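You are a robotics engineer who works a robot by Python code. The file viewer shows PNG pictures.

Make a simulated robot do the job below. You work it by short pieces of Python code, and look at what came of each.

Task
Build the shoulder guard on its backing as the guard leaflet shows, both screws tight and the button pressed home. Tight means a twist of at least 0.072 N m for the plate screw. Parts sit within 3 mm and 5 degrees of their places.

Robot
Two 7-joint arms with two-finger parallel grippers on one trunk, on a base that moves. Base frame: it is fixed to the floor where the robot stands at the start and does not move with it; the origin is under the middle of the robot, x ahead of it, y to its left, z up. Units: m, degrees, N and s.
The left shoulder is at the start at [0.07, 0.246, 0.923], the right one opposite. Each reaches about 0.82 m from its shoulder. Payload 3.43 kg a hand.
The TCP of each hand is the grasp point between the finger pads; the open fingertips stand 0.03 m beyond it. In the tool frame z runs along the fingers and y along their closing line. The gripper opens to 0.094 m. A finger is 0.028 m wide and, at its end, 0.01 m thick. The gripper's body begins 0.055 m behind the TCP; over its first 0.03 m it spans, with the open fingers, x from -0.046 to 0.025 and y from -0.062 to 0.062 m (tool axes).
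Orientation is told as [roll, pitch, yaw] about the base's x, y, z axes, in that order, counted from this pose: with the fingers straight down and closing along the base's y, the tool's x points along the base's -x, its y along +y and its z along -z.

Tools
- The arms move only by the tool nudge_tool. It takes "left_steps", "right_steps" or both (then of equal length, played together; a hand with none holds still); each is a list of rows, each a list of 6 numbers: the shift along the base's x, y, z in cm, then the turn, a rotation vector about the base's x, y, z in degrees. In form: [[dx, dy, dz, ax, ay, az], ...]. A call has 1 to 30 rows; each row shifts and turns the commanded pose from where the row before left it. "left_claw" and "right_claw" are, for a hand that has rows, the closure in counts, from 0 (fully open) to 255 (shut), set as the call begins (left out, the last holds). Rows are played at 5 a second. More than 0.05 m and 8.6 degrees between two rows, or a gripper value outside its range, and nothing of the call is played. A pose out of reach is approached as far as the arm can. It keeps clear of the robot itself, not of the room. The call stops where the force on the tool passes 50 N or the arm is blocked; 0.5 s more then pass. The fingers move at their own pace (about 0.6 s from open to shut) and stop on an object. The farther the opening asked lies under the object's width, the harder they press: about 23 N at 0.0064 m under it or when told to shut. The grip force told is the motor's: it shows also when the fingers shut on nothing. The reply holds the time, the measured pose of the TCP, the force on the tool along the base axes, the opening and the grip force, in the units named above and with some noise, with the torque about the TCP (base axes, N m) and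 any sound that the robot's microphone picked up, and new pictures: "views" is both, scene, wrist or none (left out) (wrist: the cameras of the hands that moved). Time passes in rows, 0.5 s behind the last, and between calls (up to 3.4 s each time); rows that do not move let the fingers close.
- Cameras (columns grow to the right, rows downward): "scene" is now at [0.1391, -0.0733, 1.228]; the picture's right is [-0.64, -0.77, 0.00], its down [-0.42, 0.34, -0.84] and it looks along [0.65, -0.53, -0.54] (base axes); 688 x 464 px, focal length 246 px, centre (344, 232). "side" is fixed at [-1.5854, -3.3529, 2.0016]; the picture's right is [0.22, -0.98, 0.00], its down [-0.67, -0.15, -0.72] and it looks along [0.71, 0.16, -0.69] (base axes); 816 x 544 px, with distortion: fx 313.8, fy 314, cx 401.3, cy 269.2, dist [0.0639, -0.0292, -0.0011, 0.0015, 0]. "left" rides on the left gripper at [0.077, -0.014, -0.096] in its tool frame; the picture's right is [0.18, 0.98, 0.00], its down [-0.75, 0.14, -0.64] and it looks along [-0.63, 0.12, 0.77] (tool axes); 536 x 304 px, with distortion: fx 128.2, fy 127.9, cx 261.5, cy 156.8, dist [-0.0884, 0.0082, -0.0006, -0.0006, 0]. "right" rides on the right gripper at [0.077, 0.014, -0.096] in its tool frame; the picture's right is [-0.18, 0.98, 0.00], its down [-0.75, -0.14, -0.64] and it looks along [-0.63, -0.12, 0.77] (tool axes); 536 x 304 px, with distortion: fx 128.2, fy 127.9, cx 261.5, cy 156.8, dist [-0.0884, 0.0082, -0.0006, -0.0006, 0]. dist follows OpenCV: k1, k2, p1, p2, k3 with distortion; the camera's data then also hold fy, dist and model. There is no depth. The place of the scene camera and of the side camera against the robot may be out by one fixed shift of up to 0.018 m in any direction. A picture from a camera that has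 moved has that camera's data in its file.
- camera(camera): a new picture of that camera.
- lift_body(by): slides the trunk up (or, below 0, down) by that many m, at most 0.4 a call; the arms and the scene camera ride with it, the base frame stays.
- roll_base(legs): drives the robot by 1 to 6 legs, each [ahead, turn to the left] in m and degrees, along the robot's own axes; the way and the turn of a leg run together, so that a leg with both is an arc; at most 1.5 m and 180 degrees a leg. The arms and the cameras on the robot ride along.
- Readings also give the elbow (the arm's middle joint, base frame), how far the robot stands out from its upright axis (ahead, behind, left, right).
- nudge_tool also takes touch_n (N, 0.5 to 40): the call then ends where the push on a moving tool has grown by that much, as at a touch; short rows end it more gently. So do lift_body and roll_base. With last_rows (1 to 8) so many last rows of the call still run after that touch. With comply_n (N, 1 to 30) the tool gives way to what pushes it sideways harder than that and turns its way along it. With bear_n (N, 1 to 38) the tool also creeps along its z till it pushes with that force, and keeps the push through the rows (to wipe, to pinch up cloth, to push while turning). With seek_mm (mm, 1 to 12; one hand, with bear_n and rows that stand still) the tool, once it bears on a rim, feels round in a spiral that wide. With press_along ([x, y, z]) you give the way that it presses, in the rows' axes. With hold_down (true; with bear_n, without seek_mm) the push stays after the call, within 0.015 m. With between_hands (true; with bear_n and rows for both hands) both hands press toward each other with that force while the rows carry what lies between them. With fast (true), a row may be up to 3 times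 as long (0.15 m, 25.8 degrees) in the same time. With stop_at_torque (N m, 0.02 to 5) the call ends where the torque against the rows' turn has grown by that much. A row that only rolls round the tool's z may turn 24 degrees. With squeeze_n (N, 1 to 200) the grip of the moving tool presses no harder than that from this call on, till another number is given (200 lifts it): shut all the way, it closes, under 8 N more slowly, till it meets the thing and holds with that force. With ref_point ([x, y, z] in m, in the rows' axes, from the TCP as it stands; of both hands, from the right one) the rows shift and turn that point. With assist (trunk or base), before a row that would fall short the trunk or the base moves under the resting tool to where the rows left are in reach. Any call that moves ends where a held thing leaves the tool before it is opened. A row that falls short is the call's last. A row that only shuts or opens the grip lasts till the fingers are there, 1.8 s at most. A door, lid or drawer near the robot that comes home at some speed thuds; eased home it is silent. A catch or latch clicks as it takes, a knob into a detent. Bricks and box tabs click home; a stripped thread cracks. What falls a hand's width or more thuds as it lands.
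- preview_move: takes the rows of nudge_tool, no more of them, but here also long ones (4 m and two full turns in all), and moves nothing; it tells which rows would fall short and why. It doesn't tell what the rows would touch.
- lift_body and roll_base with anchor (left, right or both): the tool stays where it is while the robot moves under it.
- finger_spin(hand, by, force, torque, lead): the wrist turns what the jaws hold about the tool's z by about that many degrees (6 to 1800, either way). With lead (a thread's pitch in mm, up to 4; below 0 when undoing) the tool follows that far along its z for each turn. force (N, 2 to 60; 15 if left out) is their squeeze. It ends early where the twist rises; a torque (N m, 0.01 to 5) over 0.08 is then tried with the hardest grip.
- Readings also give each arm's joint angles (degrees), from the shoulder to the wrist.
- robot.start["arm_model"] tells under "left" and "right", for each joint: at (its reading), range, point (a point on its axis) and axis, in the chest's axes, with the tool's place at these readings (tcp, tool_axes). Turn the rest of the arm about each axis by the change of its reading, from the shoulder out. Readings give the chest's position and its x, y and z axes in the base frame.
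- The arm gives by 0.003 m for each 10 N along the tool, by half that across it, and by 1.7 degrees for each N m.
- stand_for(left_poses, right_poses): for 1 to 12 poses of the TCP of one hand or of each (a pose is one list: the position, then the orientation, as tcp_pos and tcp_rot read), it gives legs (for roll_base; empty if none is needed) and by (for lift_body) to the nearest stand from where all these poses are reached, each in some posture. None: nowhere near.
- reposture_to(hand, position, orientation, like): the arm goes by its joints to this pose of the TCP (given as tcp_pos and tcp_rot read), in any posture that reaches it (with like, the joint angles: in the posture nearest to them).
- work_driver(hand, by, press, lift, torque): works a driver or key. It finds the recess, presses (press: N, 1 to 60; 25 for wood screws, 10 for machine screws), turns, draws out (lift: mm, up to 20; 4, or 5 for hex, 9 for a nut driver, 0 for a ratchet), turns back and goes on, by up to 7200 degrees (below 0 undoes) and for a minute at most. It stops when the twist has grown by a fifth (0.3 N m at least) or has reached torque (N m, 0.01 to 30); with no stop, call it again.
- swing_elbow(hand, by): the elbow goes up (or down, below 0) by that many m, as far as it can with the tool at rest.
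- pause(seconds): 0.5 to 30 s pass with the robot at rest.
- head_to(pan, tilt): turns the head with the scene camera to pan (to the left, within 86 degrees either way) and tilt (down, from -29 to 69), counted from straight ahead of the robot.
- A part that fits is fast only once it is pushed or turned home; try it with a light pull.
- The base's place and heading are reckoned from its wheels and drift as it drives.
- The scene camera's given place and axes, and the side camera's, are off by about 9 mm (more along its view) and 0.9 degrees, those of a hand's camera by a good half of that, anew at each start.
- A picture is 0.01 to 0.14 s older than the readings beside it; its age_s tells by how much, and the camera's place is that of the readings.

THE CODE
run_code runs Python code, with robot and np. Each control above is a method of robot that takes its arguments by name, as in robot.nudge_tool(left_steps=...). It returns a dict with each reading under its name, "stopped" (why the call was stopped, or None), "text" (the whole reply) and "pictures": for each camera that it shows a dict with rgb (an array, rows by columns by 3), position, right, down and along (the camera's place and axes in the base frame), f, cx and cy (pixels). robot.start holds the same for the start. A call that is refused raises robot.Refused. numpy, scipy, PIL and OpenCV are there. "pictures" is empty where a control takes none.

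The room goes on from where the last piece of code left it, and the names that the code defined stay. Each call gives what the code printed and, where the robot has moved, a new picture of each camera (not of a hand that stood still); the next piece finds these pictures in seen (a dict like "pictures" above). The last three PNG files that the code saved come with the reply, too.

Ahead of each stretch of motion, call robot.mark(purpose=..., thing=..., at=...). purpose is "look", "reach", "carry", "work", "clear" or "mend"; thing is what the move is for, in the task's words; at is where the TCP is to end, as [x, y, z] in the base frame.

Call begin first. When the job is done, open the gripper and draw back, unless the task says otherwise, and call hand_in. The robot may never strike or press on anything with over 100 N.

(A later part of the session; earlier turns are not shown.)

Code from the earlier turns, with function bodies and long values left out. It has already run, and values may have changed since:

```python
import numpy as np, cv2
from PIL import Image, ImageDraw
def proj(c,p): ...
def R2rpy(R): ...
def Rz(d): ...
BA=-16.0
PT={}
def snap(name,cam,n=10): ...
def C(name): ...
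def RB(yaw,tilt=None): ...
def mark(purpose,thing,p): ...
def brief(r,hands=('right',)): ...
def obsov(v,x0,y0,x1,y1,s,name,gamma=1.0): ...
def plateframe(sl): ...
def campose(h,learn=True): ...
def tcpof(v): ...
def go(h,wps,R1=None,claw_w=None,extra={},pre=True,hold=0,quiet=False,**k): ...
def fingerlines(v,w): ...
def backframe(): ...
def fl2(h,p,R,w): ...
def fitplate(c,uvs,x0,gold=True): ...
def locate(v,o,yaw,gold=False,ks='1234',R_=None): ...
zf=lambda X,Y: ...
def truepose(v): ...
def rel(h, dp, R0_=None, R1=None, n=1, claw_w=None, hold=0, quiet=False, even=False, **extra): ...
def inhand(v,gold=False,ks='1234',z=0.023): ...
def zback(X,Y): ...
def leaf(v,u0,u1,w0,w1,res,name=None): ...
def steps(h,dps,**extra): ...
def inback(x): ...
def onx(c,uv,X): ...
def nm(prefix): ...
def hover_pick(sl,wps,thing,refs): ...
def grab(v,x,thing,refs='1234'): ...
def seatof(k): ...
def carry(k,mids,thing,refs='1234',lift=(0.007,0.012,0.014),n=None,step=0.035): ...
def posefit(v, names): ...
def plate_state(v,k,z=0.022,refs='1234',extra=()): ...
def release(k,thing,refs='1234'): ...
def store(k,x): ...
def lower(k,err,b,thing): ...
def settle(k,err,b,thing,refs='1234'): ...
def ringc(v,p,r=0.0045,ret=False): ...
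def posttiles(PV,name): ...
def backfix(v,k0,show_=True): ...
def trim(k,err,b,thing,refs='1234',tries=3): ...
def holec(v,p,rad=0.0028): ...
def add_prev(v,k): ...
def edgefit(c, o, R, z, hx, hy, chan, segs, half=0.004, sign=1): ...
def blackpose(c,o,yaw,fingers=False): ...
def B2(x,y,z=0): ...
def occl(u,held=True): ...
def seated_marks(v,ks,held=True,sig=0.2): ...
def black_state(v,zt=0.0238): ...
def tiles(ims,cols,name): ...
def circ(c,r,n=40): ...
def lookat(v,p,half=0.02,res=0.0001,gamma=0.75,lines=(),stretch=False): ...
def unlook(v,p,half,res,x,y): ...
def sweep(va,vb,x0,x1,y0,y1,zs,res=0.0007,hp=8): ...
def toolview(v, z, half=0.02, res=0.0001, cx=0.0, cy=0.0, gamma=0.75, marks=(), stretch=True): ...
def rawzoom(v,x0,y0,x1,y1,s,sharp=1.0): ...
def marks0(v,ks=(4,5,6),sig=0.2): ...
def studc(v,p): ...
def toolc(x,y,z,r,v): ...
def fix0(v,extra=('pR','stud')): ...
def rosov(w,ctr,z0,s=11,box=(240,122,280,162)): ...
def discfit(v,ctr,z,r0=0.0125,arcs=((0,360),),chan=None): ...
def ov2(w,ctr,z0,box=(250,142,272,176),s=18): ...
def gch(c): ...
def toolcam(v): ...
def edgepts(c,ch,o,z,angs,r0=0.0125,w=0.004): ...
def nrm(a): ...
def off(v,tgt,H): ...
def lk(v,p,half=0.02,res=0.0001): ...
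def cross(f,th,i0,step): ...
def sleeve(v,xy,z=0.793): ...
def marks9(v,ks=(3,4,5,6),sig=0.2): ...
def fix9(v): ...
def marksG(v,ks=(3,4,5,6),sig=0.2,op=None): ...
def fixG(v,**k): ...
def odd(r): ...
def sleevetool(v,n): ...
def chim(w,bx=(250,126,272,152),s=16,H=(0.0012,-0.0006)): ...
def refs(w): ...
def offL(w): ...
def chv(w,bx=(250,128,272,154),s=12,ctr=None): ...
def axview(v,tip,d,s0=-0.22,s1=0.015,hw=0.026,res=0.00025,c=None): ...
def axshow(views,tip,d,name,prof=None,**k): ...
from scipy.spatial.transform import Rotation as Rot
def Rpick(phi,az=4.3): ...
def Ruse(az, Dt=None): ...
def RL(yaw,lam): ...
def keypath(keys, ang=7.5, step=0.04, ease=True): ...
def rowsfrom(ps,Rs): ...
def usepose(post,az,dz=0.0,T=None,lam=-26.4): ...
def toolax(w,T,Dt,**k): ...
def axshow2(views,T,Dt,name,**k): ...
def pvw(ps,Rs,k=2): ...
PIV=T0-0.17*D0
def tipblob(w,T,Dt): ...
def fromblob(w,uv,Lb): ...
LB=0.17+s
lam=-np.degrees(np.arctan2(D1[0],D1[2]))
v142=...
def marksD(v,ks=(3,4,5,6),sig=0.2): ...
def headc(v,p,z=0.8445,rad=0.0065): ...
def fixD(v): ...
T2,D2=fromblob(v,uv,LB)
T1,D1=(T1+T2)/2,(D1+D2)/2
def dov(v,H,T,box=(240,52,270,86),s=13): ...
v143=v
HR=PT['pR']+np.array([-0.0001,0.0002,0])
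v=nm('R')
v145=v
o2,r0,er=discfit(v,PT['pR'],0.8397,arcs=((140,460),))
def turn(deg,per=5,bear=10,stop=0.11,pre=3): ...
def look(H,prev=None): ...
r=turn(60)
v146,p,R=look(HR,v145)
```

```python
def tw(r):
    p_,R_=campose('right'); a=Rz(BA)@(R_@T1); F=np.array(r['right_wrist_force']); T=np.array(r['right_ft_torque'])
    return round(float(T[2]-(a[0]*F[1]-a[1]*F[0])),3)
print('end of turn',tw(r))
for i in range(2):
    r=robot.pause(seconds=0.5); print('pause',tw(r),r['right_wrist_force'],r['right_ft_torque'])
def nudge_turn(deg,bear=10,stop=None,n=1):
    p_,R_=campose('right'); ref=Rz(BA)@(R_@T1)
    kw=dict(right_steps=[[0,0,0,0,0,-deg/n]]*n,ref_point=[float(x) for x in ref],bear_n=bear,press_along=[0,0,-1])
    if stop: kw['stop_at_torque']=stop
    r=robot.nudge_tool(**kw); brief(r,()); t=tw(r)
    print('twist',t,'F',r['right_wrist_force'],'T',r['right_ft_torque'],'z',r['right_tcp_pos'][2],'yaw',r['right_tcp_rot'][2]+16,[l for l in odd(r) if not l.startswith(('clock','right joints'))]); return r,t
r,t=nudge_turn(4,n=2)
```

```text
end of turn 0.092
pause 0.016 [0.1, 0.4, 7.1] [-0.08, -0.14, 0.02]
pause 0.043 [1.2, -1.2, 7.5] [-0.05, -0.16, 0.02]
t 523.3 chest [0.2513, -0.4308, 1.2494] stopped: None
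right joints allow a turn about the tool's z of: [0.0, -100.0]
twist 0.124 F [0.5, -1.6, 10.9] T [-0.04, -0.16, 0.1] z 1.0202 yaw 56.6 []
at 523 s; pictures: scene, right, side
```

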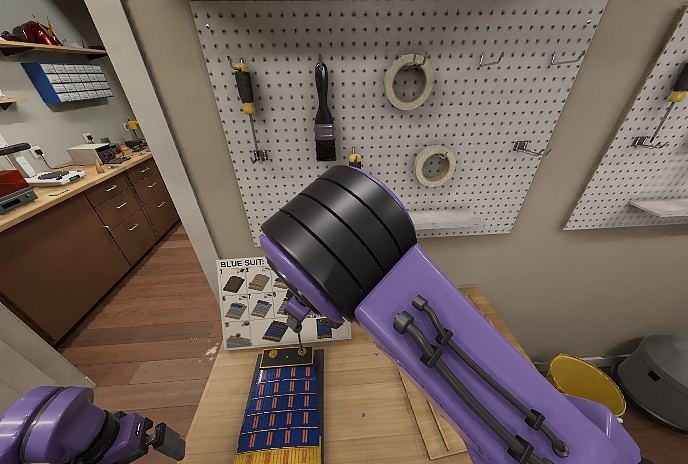

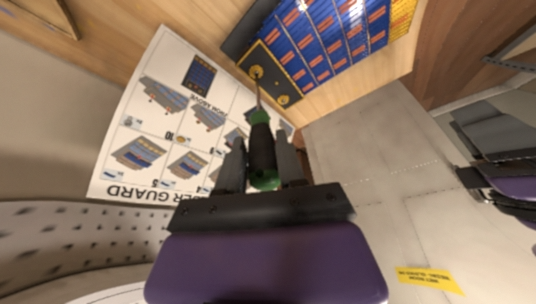

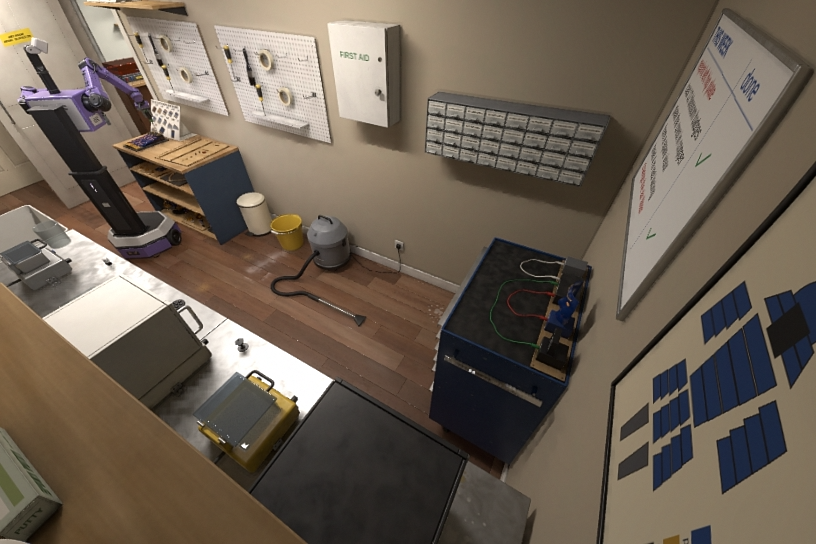

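```python
r,t=nudge_turn(2.5,n=2)
v147,p,R=look(HR,v146)
```

```text
t 524.1 chest [0.2514, -0.4298, 1.2484] stopped: None
right joints allow a turn about the tool's z of: [0.0, -220.0]
twist 0.112 F [0.0, -1.0, 9.8] T [-0.02, -0.15, 0.1] z 1.022 yaw 53.8 []
R147 fit 11 rms 0.35 [-0.95 -0.1  -1.67] [-0.03  0.03  0.03]
tip-head [ 2.7   0.03 -3.93] axis [ 0.0041  0.0078 -1.    ]
at 524 s; pictures: scene, side, a.png, b.png
```

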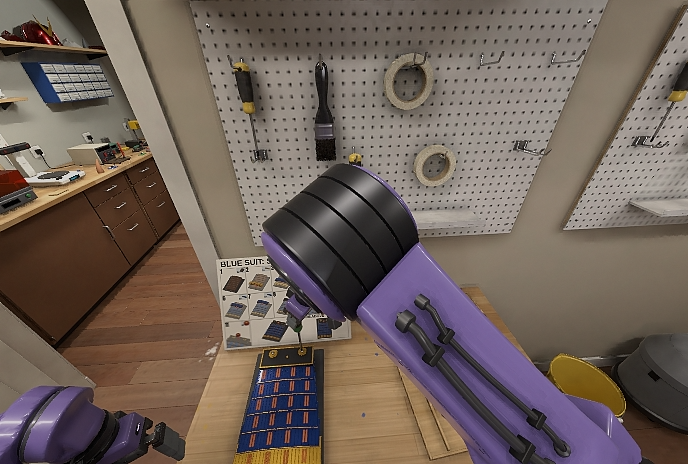

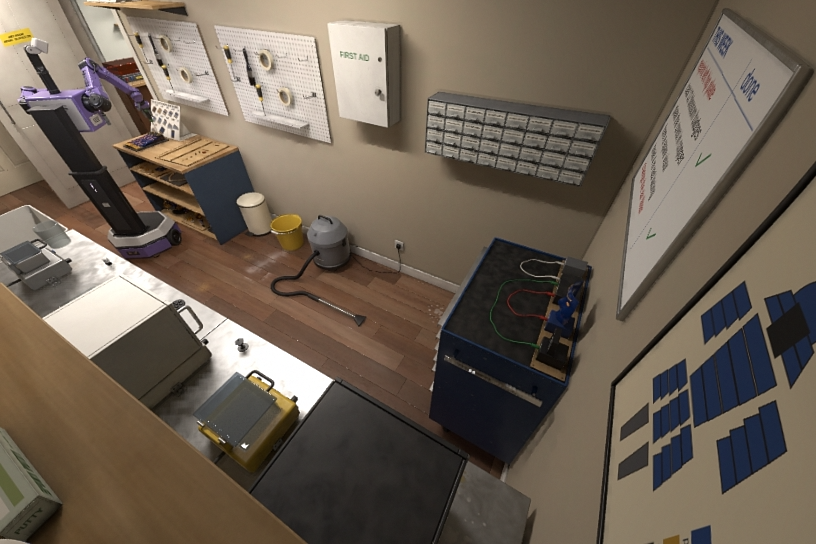

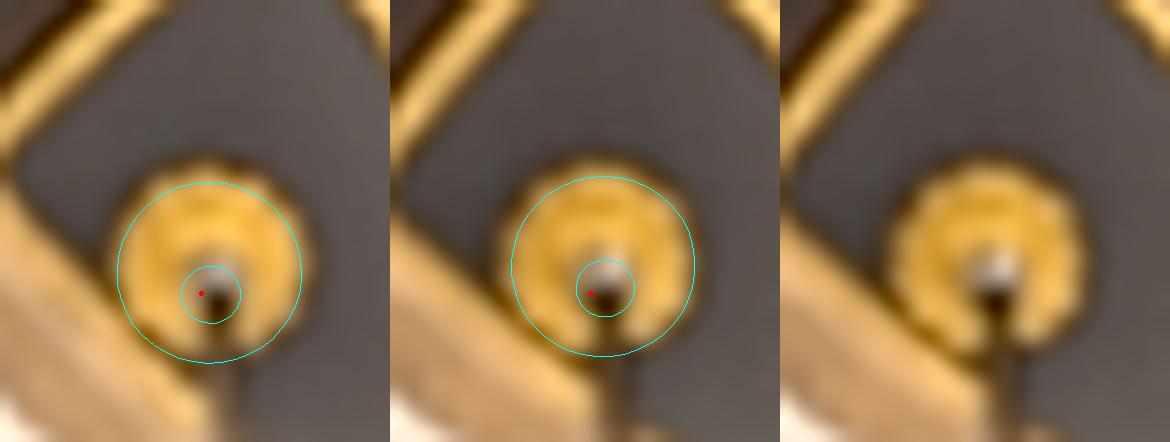

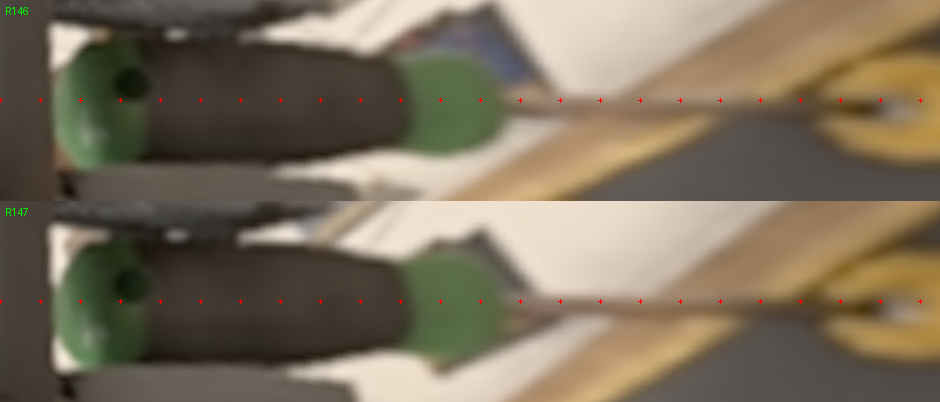

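```python
mark('clear','first screw',np.r_[p[:2],p[2]+0.012])
r=steps('right',[[0,0,0.003],[0,0,0.004],[0,0,0.005],[0,0,0.006]])
v=nm('R'); snap(v,'right',20); p,R=fixD(v); v148=v
print('tip-head',np.round((p+R@T1-HR)*1e3,2),'axis',np.round(R@D1,4),np.round(R2rpy(R),2))
axshow2([v142,v],T1,D1,'b.png',hw=0.025); tiles([dov(v,HR,T1),rawzoom(v,240,52,270,86,13,sharp=0.6)],2,'a.png')
HL=PT['pL']+np.array([-0.0005,-0.0001,0]); HL[2]=0.8458
az0=R2rpy(R)[2]
pU,RU=usepose(HL,125,0.021,T=T1,lam=lam)
keysE=[[*p,az0,lam],[*pU,125,lam]]
ps,Rs,Q2=keypath(keysE,ang=8.0,step=0.04)
sw=[usepose(HL,a,0.0,T=T1,lam=lam) for a in range(125,-40,-15)]
print(pvw(ps[::3]+[a for a,b in sw],Rs[::3]+[b for a,b in sw],1), len(ps[::3]))
```

```text
right p [ 0.957  -0.2292  1.0346] rpy [  0.2 -23.3  53.3] F [ 0.4  0.7 -0.3] T [-0.03  0.02  0.  ] open 0.0364 grip 22.8 q [141.4, -15.0, -11.9, 107.3, 75.7, -32.0, -67.4]
t 525.7 chest [0.2542, -0.4293, 1.2481] stopped: None
right joints allow a turn about the tool's z of: [20.0, -220.0]
  cam-tcp [ 0.9561 -0.23    1.0328] [  0.15 -23.24  53.29]
R148 fit 11 rms 0.46 [ 0.07  1.34 -0.99] [ 0.06 -0.03 -0.07]
tip-head [1.25 1.18 7.75] axis [-0.0071  0.0061 -1.    ] [  0.16 -23.31  53.22]
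every row is in reach 4
at 526 s; pictures: scene, right, side, b.png, a.png
```

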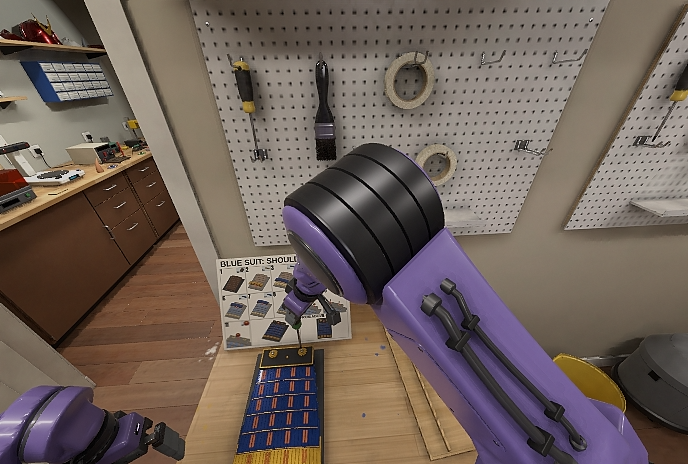

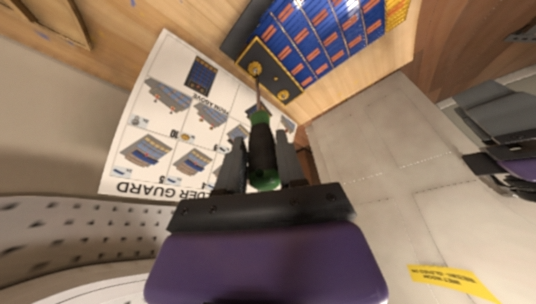

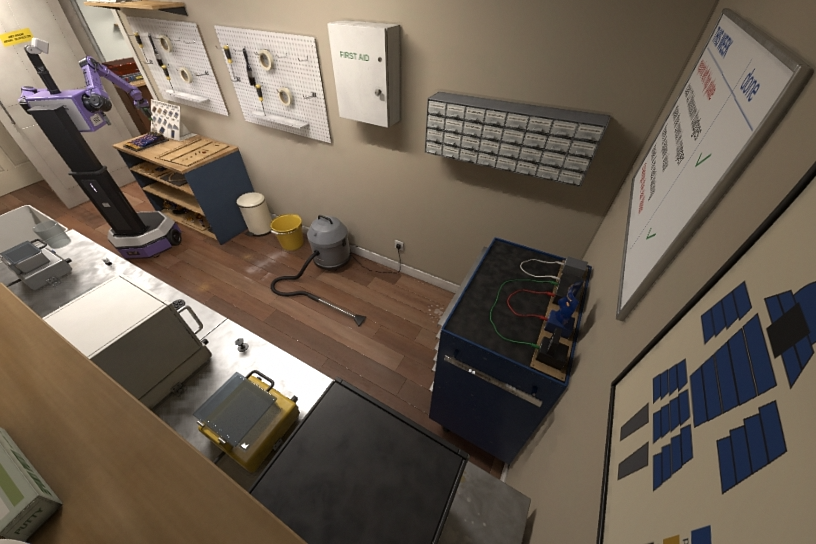

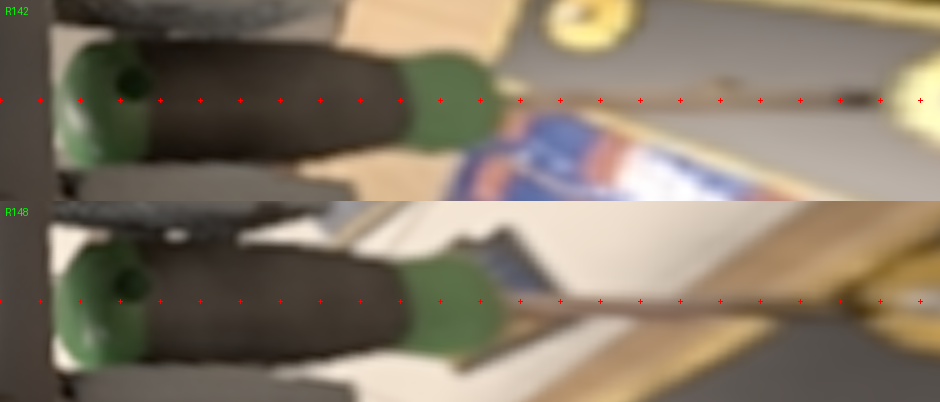

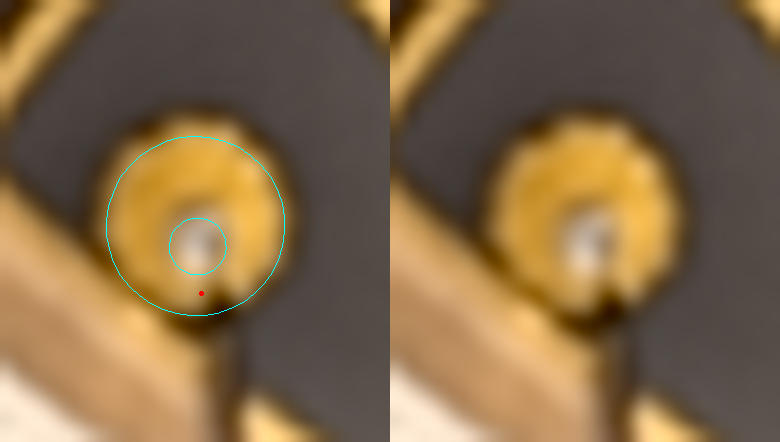

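```python
mark('carry','screwdriver, to the second screw',pU)
keysE=[[*p,az0,lam],[(p[0]+pU[0])/2,(p[1]+pU[1])/2,pU[2]+0.001,(az0+125)/2,lam],[*pU,125,lam]]
ps,Rs,Q2=keypath(keysE,ang=8.0,step=0.04); rows=rowsfrom(ps,Rs)
r=robot.nudge_tool(right_steps=rows+[[0]*6]); brief(r,('right',))
v=nm('R'); snap(v,'right',20); p,R=fixD(v); v149=v
PIV=PIV-0.001*D1   # the handle slid back about a millimetre under the push
uv,s,nn=tipblob(v,T1,D1); T2,D2=fromblob(v,uv,LB); print(uv,s,nn,np.round(T2,4),np.round(D2,4))
print('tip-head',np.round((p+R@T2-HL)*1e3,2),'axis',np.round(R@D2,4),np.round(R2rpy(R),2))
o=headc(v,PT['pL']); o2,r0,er=discfit(v,PT['pL'],0.8397); print('head',np.round((o-PT['pL'])[:2]*1e3,2),'rosette',np.round((o2-PT['pL'])[:2]*1e3,2),round(r0*1e3,1))
axshow2([v142,v],T2,D2,'b.png',hw=0.025); tiles([dov(v142,HR,T1),dov(v,HL,T2),rawzoom(v,240,52,270,86,13,sharp=0.6)],3,'a.png')
```

```text
right p [ 0.9741 -0.1466  1.0462] rpy [  0.  -23.6 125.1] F [ 0.2 -0.  -0.8] T [0.   0.03 0.01] open 0.0364 grip 23.2 q [124.0, -2.0, -3.2, 68.6, 51.5, -70.8, -89.3]
t 528.4 chest [0.2538, -0.4296, 1.2483] stopped: None
right joints allow a turn about the tool's z of: [260.0, -130.0]
R149 fit 13 rms 0.15 [-0.66  0.95 -0.16] [0.07 0.02 0.01]
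[256.3562  77.7588] -0.012407663718900327 0.0018368869326333165 [0.0551 0.0014 0.1694] [0.3767 0.0156 0.9262]
tip-head [-3.91  1.2  22.86] axis [-0.0259  0.0135 -0.9996] [ -0.13 -23.62 125.12]
head [-4.47  2.34] rosette [-1.07  0.81] 13.2
at 528 s; pictures: scene, right, side, b.png, a.png
```

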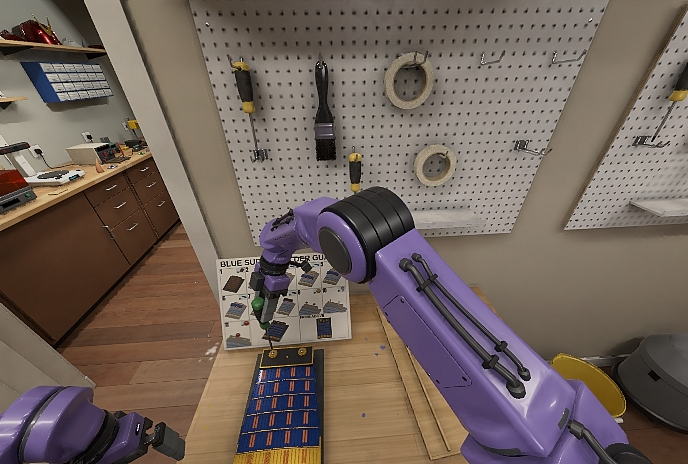

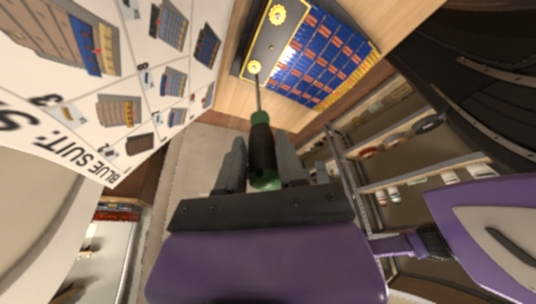

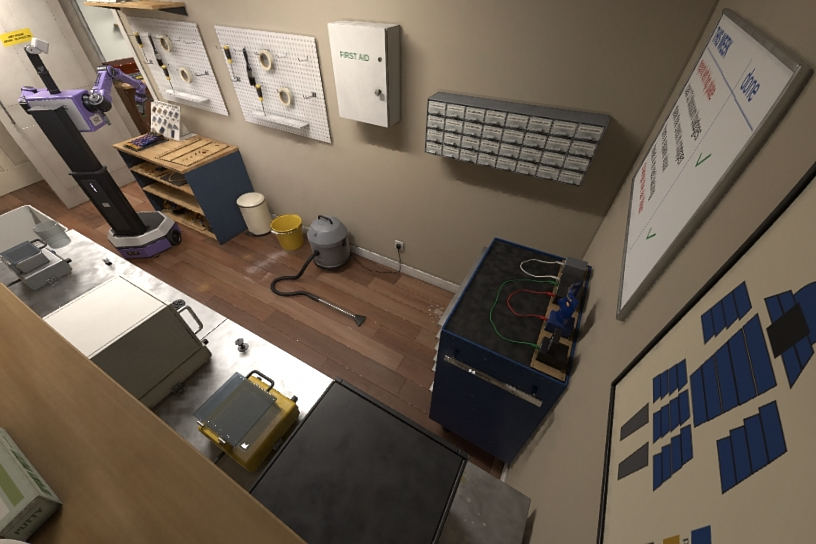

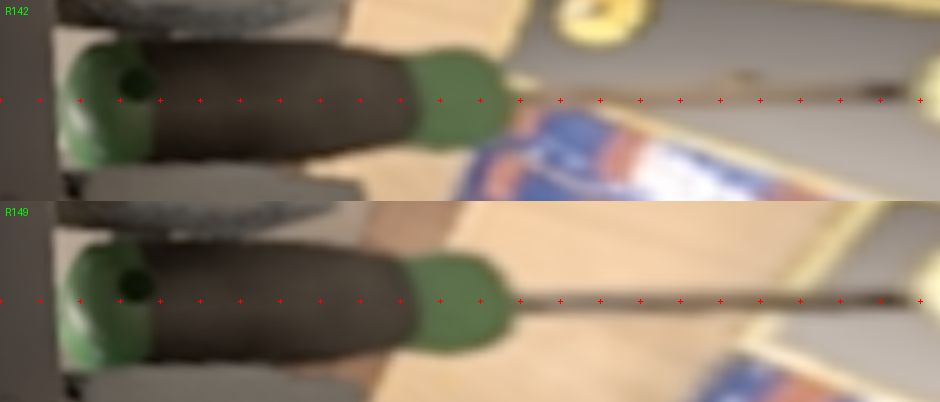

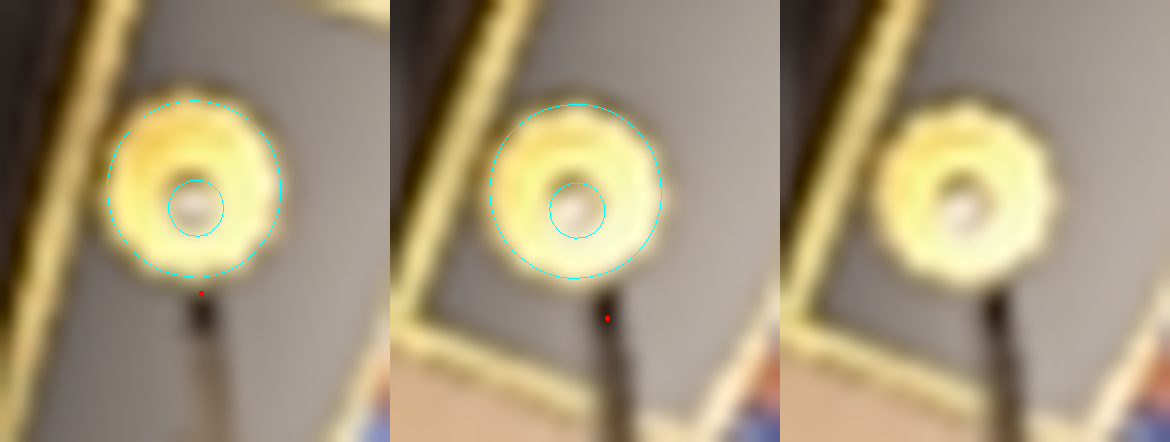

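```python
T1,D1=fromblob(v,np.array([256.1,75.4]),LB); print(np.round(T1,4),np.round(D1,4))
e=p+R@T1-HL; ax=R@D1; print(np.round(e*1e3,2),np.round(ax,4))
rv=np.degrees(np.cross(ax,[0,0,-1.]))*0.7; print(rv)
# turn about the TCP moves the tip: allow for it
dtip=np.cross(np.radians(rv),R@T1)
D=np.array([-e[0]-dtip[0],-e[1]-dtip[1],0.003-e[2]])
r=steps('right',[[D[0]*.6,D[1]*.6,D[2]*.3,*(rv*.6)],[D[0]*.4,D[1]*.4,D[2]*.45,*(rv*.4)],[0,0,D[2]*.25],[0,0,0]])
v=nm('R'); snap(v,'right',20); p,R=fixD(v); v150=v
print('tip-head',np.round((p+R@T1-HL)*1e3,2),'axis',np.round(R@D1,4))
o2,r0,er=discfit(v,PT['pL'],0.8397,arcs=((145,465),)); print('rosette',np.round((o2-PT['pL'])[:2]*1e3,2),round(r0*1e3,1))
tiles([dov(v149,HL,T1),dov(v,HL,T1),rawzoom(v,240,52,270,86,13,sharp=0.6)],3,'a.png')
```

```text
[0.0592 0.0018 0.1677] [0.4009 0.0184 0.9159]
[-1.72 -2.75 22.81] [-0.0131 -0.0096 -0.9999]
[ 0.3844 -0.5258  0.    ]
Traceback (most recent call last):
  File "code174", line 7, in <module>
    r=steps('right',[[D[0]*.6,D[1]*.6,D[2]*.3,*(rv*.6)],[D[0]*.4,D[1]*.4,D[2]*.45,*(rv*.4)],[0,0,D[2]*.25],[0,0,0]])
  File "code34", line 3, in steps
    rows=[[float(x) for x in np.r_[100*Rz(BA)@np.array(d[:3],float),Rz(BA)@np.array(d[3:] if len(d)>3 else [0,0,0],float)]] for d in dps]
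                                       ~~^^^^
TypeError: 'numpy.ndarray' object is not callable
at 528 s; pictures: none, as the robot has not moved
```

```python
import dis,types
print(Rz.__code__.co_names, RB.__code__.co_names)
dis.dis(Rz)
gl=globals()
users={}
for n_,f_ in list(gl.items()):
    if isinstance(f_,types.FunctionType) and f_.__globals__ is gl:
        cs=[f_.__code__]
        for c_ in cs:
            cs+=[k for k in c_.co_consts if isinstance(k,types.CodeType)]
            for ins in dis.get_instructions(c_):
                if ins.opname=='LOAD_GLOBAL' and ins.argval in gl and not callable(gl[ins.argval]) and not isinstance(gl[ins.argval],types.ModuleType): users.setdefault(ins.argval,set()).add(n_)
print({k:sorted(v_)[:5] for k,v_ in users.items()})
```

```text
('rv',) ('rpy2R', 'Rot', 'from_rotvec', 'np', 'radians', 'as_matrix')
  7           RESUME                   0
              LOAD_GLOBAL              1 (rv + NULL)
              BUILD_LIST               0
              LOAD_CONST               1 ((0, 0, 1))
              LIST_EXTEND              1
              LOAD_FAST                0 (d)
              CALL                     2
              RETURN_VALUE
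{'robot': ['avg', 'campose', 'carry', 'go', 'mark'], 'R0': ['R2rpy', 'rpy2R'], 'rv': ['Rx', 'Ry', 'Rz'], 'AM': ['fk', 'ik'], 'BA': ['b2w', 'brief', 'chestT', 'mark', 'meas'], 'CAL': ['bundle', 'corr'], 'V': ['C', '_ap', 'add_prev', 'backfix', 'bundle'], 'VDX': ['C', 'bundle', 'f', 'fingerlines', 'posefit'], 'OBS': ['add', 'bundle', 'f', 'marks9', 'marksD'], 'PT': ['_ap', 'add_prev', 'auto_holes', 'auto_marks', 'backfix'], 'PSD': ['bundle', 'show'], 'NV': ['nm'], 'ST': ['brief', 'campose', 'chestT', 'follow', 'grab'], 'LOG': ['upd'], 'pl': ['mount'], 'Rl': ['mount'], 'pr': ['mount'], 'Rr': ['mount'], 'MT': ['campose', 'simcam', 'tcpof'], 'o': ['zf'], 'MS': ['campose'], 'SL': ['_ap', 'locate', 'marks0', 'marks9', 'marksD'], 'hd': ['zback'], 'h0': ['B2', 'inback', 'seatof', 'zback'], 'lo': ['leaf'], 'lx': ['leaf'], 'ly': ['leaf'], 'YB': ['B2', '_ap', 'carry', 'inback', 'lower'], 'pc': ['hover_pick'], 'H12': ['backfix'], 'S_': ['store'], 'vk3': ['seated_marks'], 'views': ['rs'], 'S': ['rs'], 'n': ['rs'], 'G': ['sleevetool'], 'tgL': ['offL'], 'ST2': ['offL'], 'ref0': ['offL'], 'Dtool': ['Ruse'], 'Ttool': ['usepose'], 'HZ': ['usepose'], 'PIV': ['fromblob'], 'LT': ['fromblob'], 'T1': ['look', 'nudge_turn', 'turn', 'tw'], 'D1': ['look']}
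at 528 s; pictures: none, as the robot has not moved
```

```python
rvv=np.array(rv,float)
def rv(a,d): return Rot.from_rotvec(np.array(a,float)*np.radians(d)).as_matrix()
print(np.round(Rz(90),3), np.round(tcpof(v149)[0],4), np.round(campose('right')[0],4))
r=steps('right',[[D[0]*.6,D[1]*.6,D[2]*.3,*(rvv*.6)],[D[0]*.4,D[1]*.4,D[2]*.45,*(rvv*.4)],[0,0,D[2]*.25],[0,0,0]])
v=nm('R'); snap(v,'right',20); p,R=fixD(v); v150=v
print('tip-head',np.round((p+R@T1-HL)*1e3,2),'axis',np.round(R@D1,4))
o2,r0,er=discfit(v,PT['pL'],0.8397,arcs=((145,465),)); print('rosette',np.round((o2-PT['pL'])[:2]*1e3,2),round(r0*1e3,1))
tiles([dov(v149,HL,T1),dov(v,HL,T1),rawzoom(v,240,52,270,86,13,sharp=0.6)],3,'a.png')
```

```text
[[ 0. -1.  0.]
 [ 1.  0.  0.]
 [ 0.  0.  1.]] [ 0.9721 -0.1475  1.046 ] [ 0.9721 -0.1475  1.046 ]
right p [ 0.9722 -0.1449  1.0251] rpy [ -0.8 -23.6 125.5] F [0.  0.2 0. ] T [-0.03  0.   -0.01] open 0.0364 grip 22.9 q [121.9, -1.9, -2.9, 68.6, 51.1, -67.8, -91.6]
t 529.5 chest [0.2537, -0.4295, 1.2483] stopped: None
right joints allow a turn about the tool's z of: [270.0, -130.0]
  cam-tcp [ 0.9715 -0.1442  1.0266] [ -0.78 -23.54 125.42]
R150 fit 13 rms 0.15 [-0.03 -0.31 -0.38] [-0.01  0.    0.05]
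tip-head [-0.04 -0.06  3.06] axis [-0.0038 -0.0049 -1.    ]
rosette [-0.83  1.04] 13.0
at 530 s; pictures: scene, right, side, a.png
```

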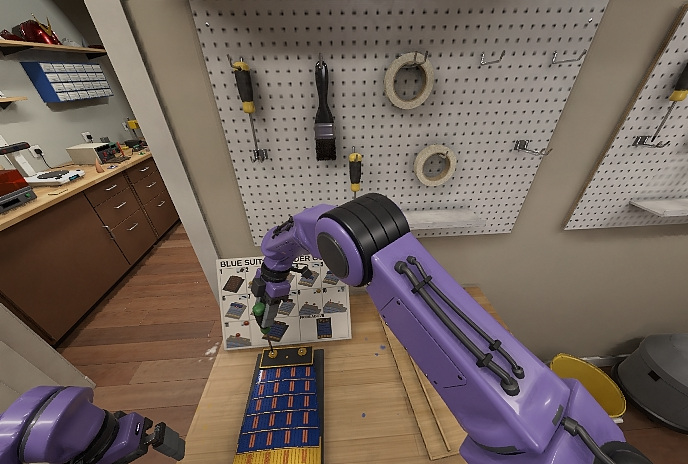

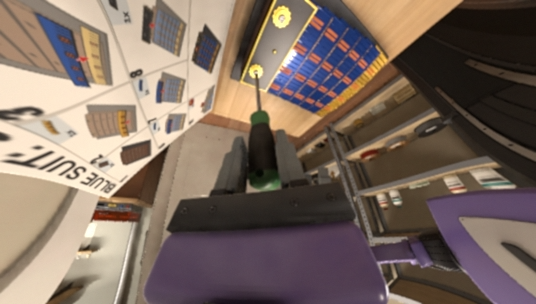

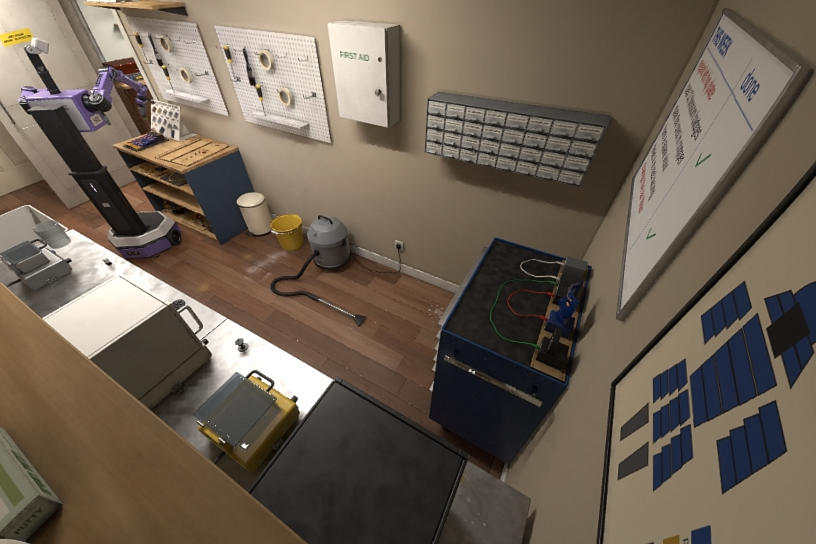

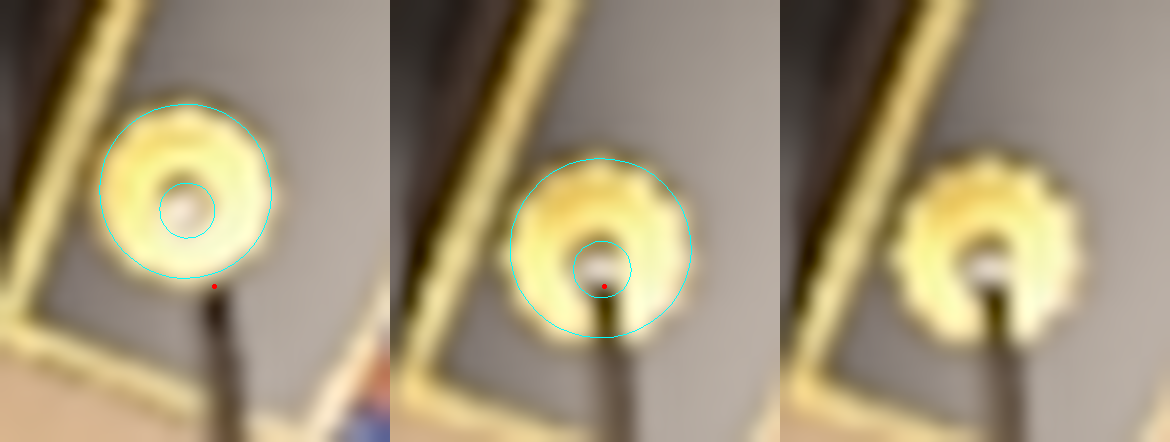

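```python
HL=HL+np.array([0.0003,0.0003,0])
mark('work','second screw, tighten with the screwdriver',np.r_[p[:2],p[2]-0.005])
r=steps('right',[[0.0003,0.0003,-0.0005],[0,0,-0.0005]]+[[0,0,-0.0005]]*16,touch_n=2.5)
v151,p,R=look(HL,v150)
```

```text
right p [ 0.9733 -0.1439  1.0211] rpy [ -0.8 -23.6 125.5] F [ 0.6 -0.6  0. ] T [-0.02 -0.05  0.  ] open 0.0364 grip 23.0 q [121.3, -1.8, -2.8, 68.1, 50.9, -67.5, -91.7]
t 532.5 chest [0.2538, -0.4293, 1.2482] stopped: stopped in row 13 (right hand): the force on the tool changed by as much as was asked; the commanded pose now lies on the row's line, as far along as the tool got
right joints allow a turn about the tool's z of: [270.0, -130.0]
stopped in row 13 (right hand): the force on the tool changed by as much as was asked; the commanded pose now lies on the row's line, as far along as the tool got
  cam-tcp [ 0.9724 -0.1437  1.0226] [ -0.87 -23.47 125.53]
R151 fit 13 rms 0.18 [-0.44 -0.16 -0.2 ] [-0.    0.05  0.03]
tip-head [ 0.3   0.32 -0.72] axis [-0.0027 -0.0049 -1.    ]
at 533 s; pictures: scene, right, side, a.png, b.png
```

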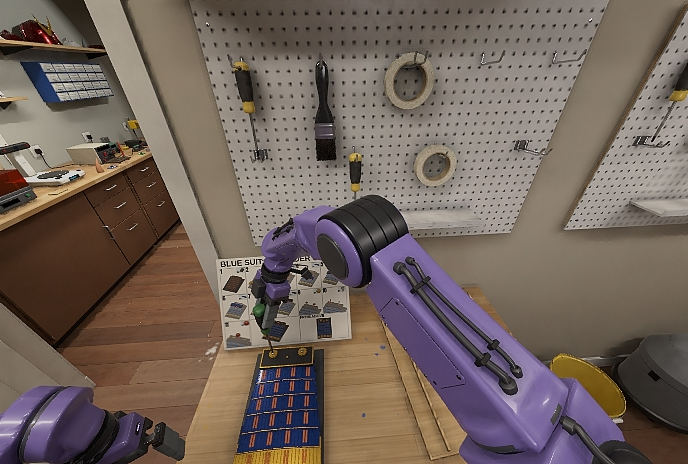

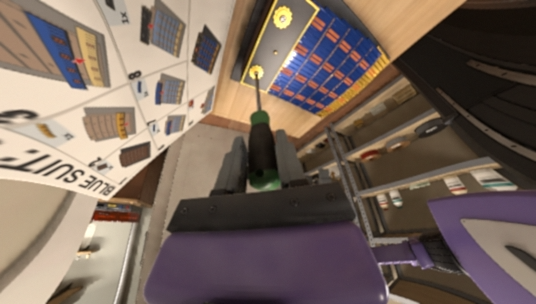

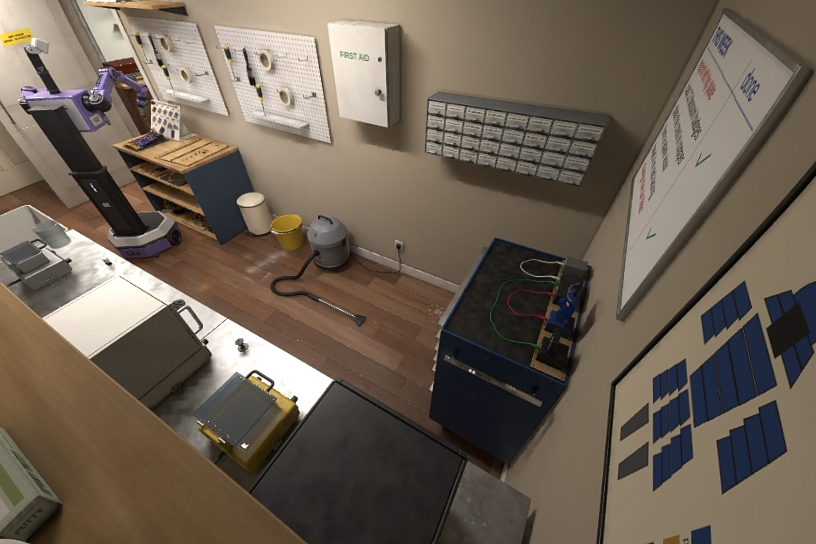

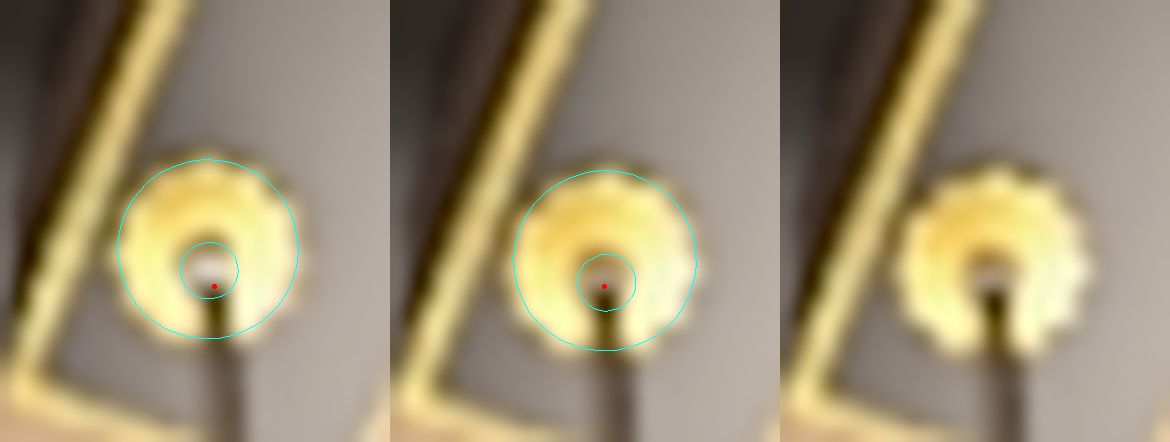

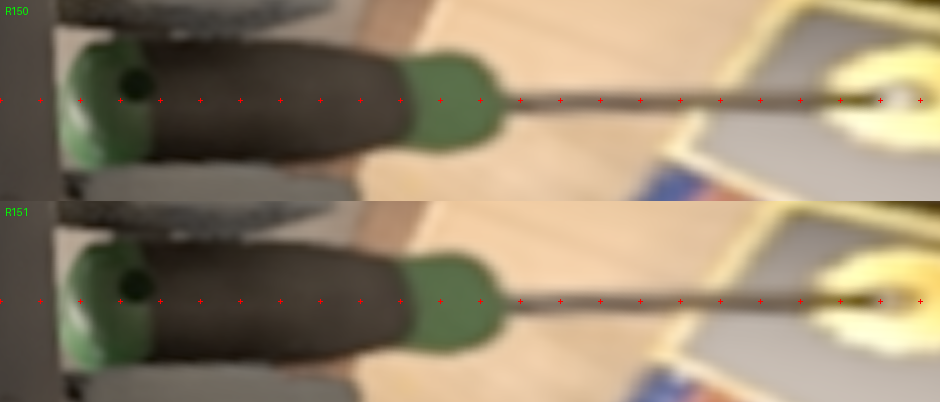

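```python
r=turn(70); print('twist',tw(r))
v152,p,R=look(HL,v151)
```

```text
right p [ 0.9588 -0.1428  1.0213] rpy [ -1.3 -23.9  58.7] F [-1.4  0.2  1.2] T [ 0.07  0.13 -0.01] open 0.0358 grip 22.7 q [134.3, -17.6, -6.1, 93.4, 61.7, -29.8, -51.9]
t 536.8 chest [0.2538, -0.4292, 1.248] stopped: stopped in row 17 (right hand): the torque grew by the amount asked; the commanded pose is now the measured one
right joints allow a turn about the tool's z of: [0.0, -210.0]
stopped in row 17 (right hand): the torque grew by the amount asked; the commanded pose is now the measured one
['clock: 536.8', "right joints allow a turn about the tool's z of: [0.0, -210.0]", 'stopped in row 17 (right hand): the torque grew by the amount asked; the commanded pose is now the measured one']
twist -0.027
R152 fit 4 rms 0.40 [-0.13  0.04 -0.47] [-0.01  0.   -0.03]
tip-head [ 2.28  1.04 -2.37] axis [ 0.0036  0.0018 -1.    ]
at 537 s; pictures: scene, right, side, a.png, b.png
```

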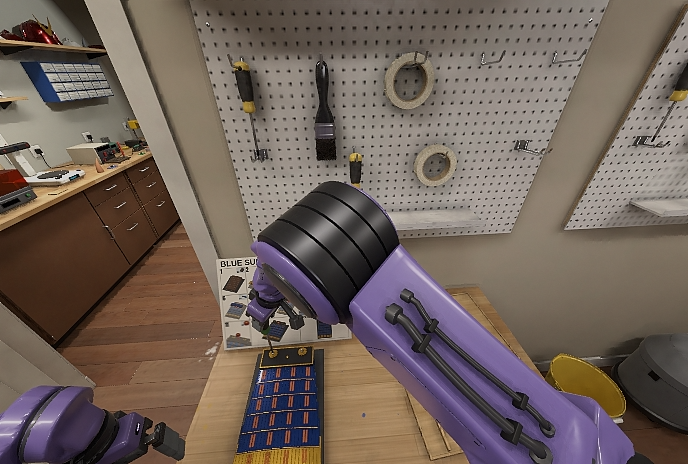

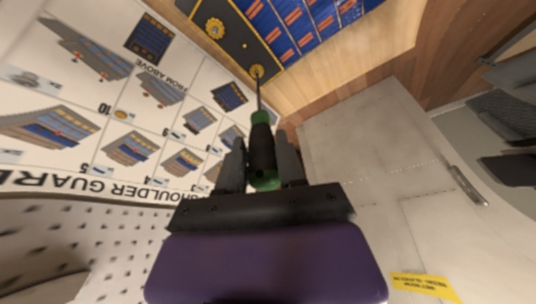

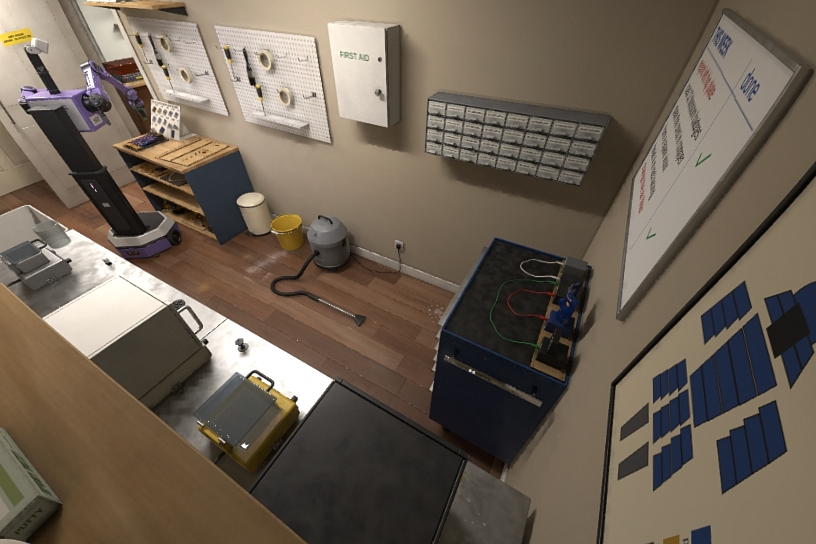

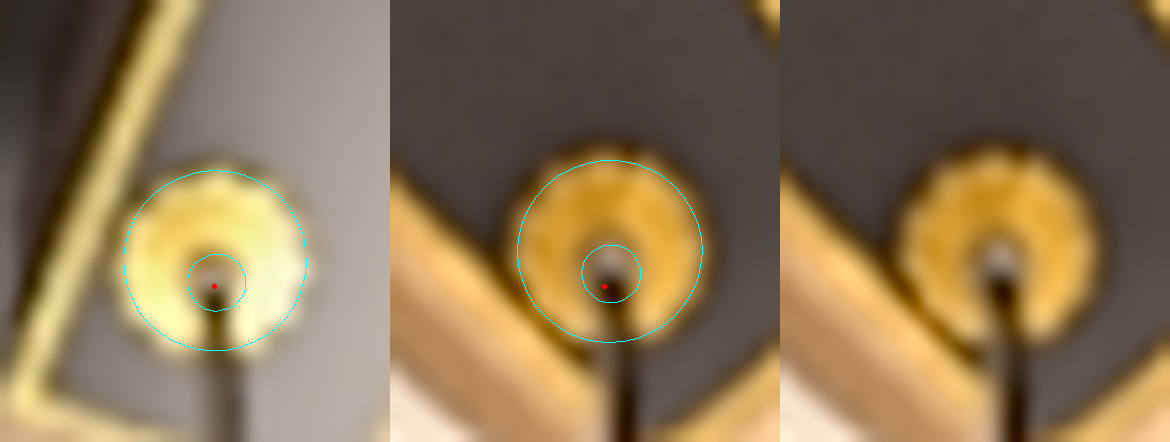

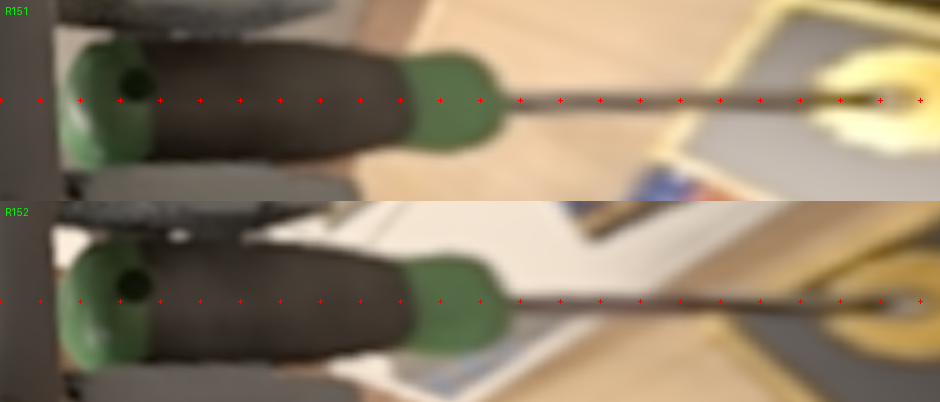

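```python
p_,R_=campose('right'); ref=Rz(BA)@(R_@T1)
r=robot.nudge_tool(right_steps=[[0]*6]*4+[[0,0,0,0,0,-1.75]]*2,ref_point=[float(x) for x in ref],bear_n=10,press_along=[0,0,-1]); brief(r,('right',)); print('twist',tw(r),odd(r))
if tw(r)<0.14: r,t=nudge_turn(2.5,n=2)
v153,p,R=look(HL,v152)
```

```text
right p [ 0.956  -0.1421  1.0214] rpy [ -1.6 -24.1  55.9] F [-0.4  0.6 10.3] T [ 0.07 -0.02  0.16] open 0.0358 grip 22.9 q [134.1, -19.1, -6.5, 93.5, 62.1, -28.6, -49.0]
t 538.5 chest [0.2513, -0.4296, 1.2491] stopped: None
right joints allow a turn about the tool's z of: [0.0, -220.0]
twist 0.149 ['clock: 538.5', "right joints allow a turn about the tool's z of: [0.0, -220.0]"]
R153 fit 3 rms 0.51 [-0.76  0.11 -0.23] [ 0.01  0.04 -0.02]
tip-head [ 3.15  2.32 -2.99] axis [ 0.0103  0.0035 -0.9999]
at 538 s; pictures: scene, side, a.png, b.png
```

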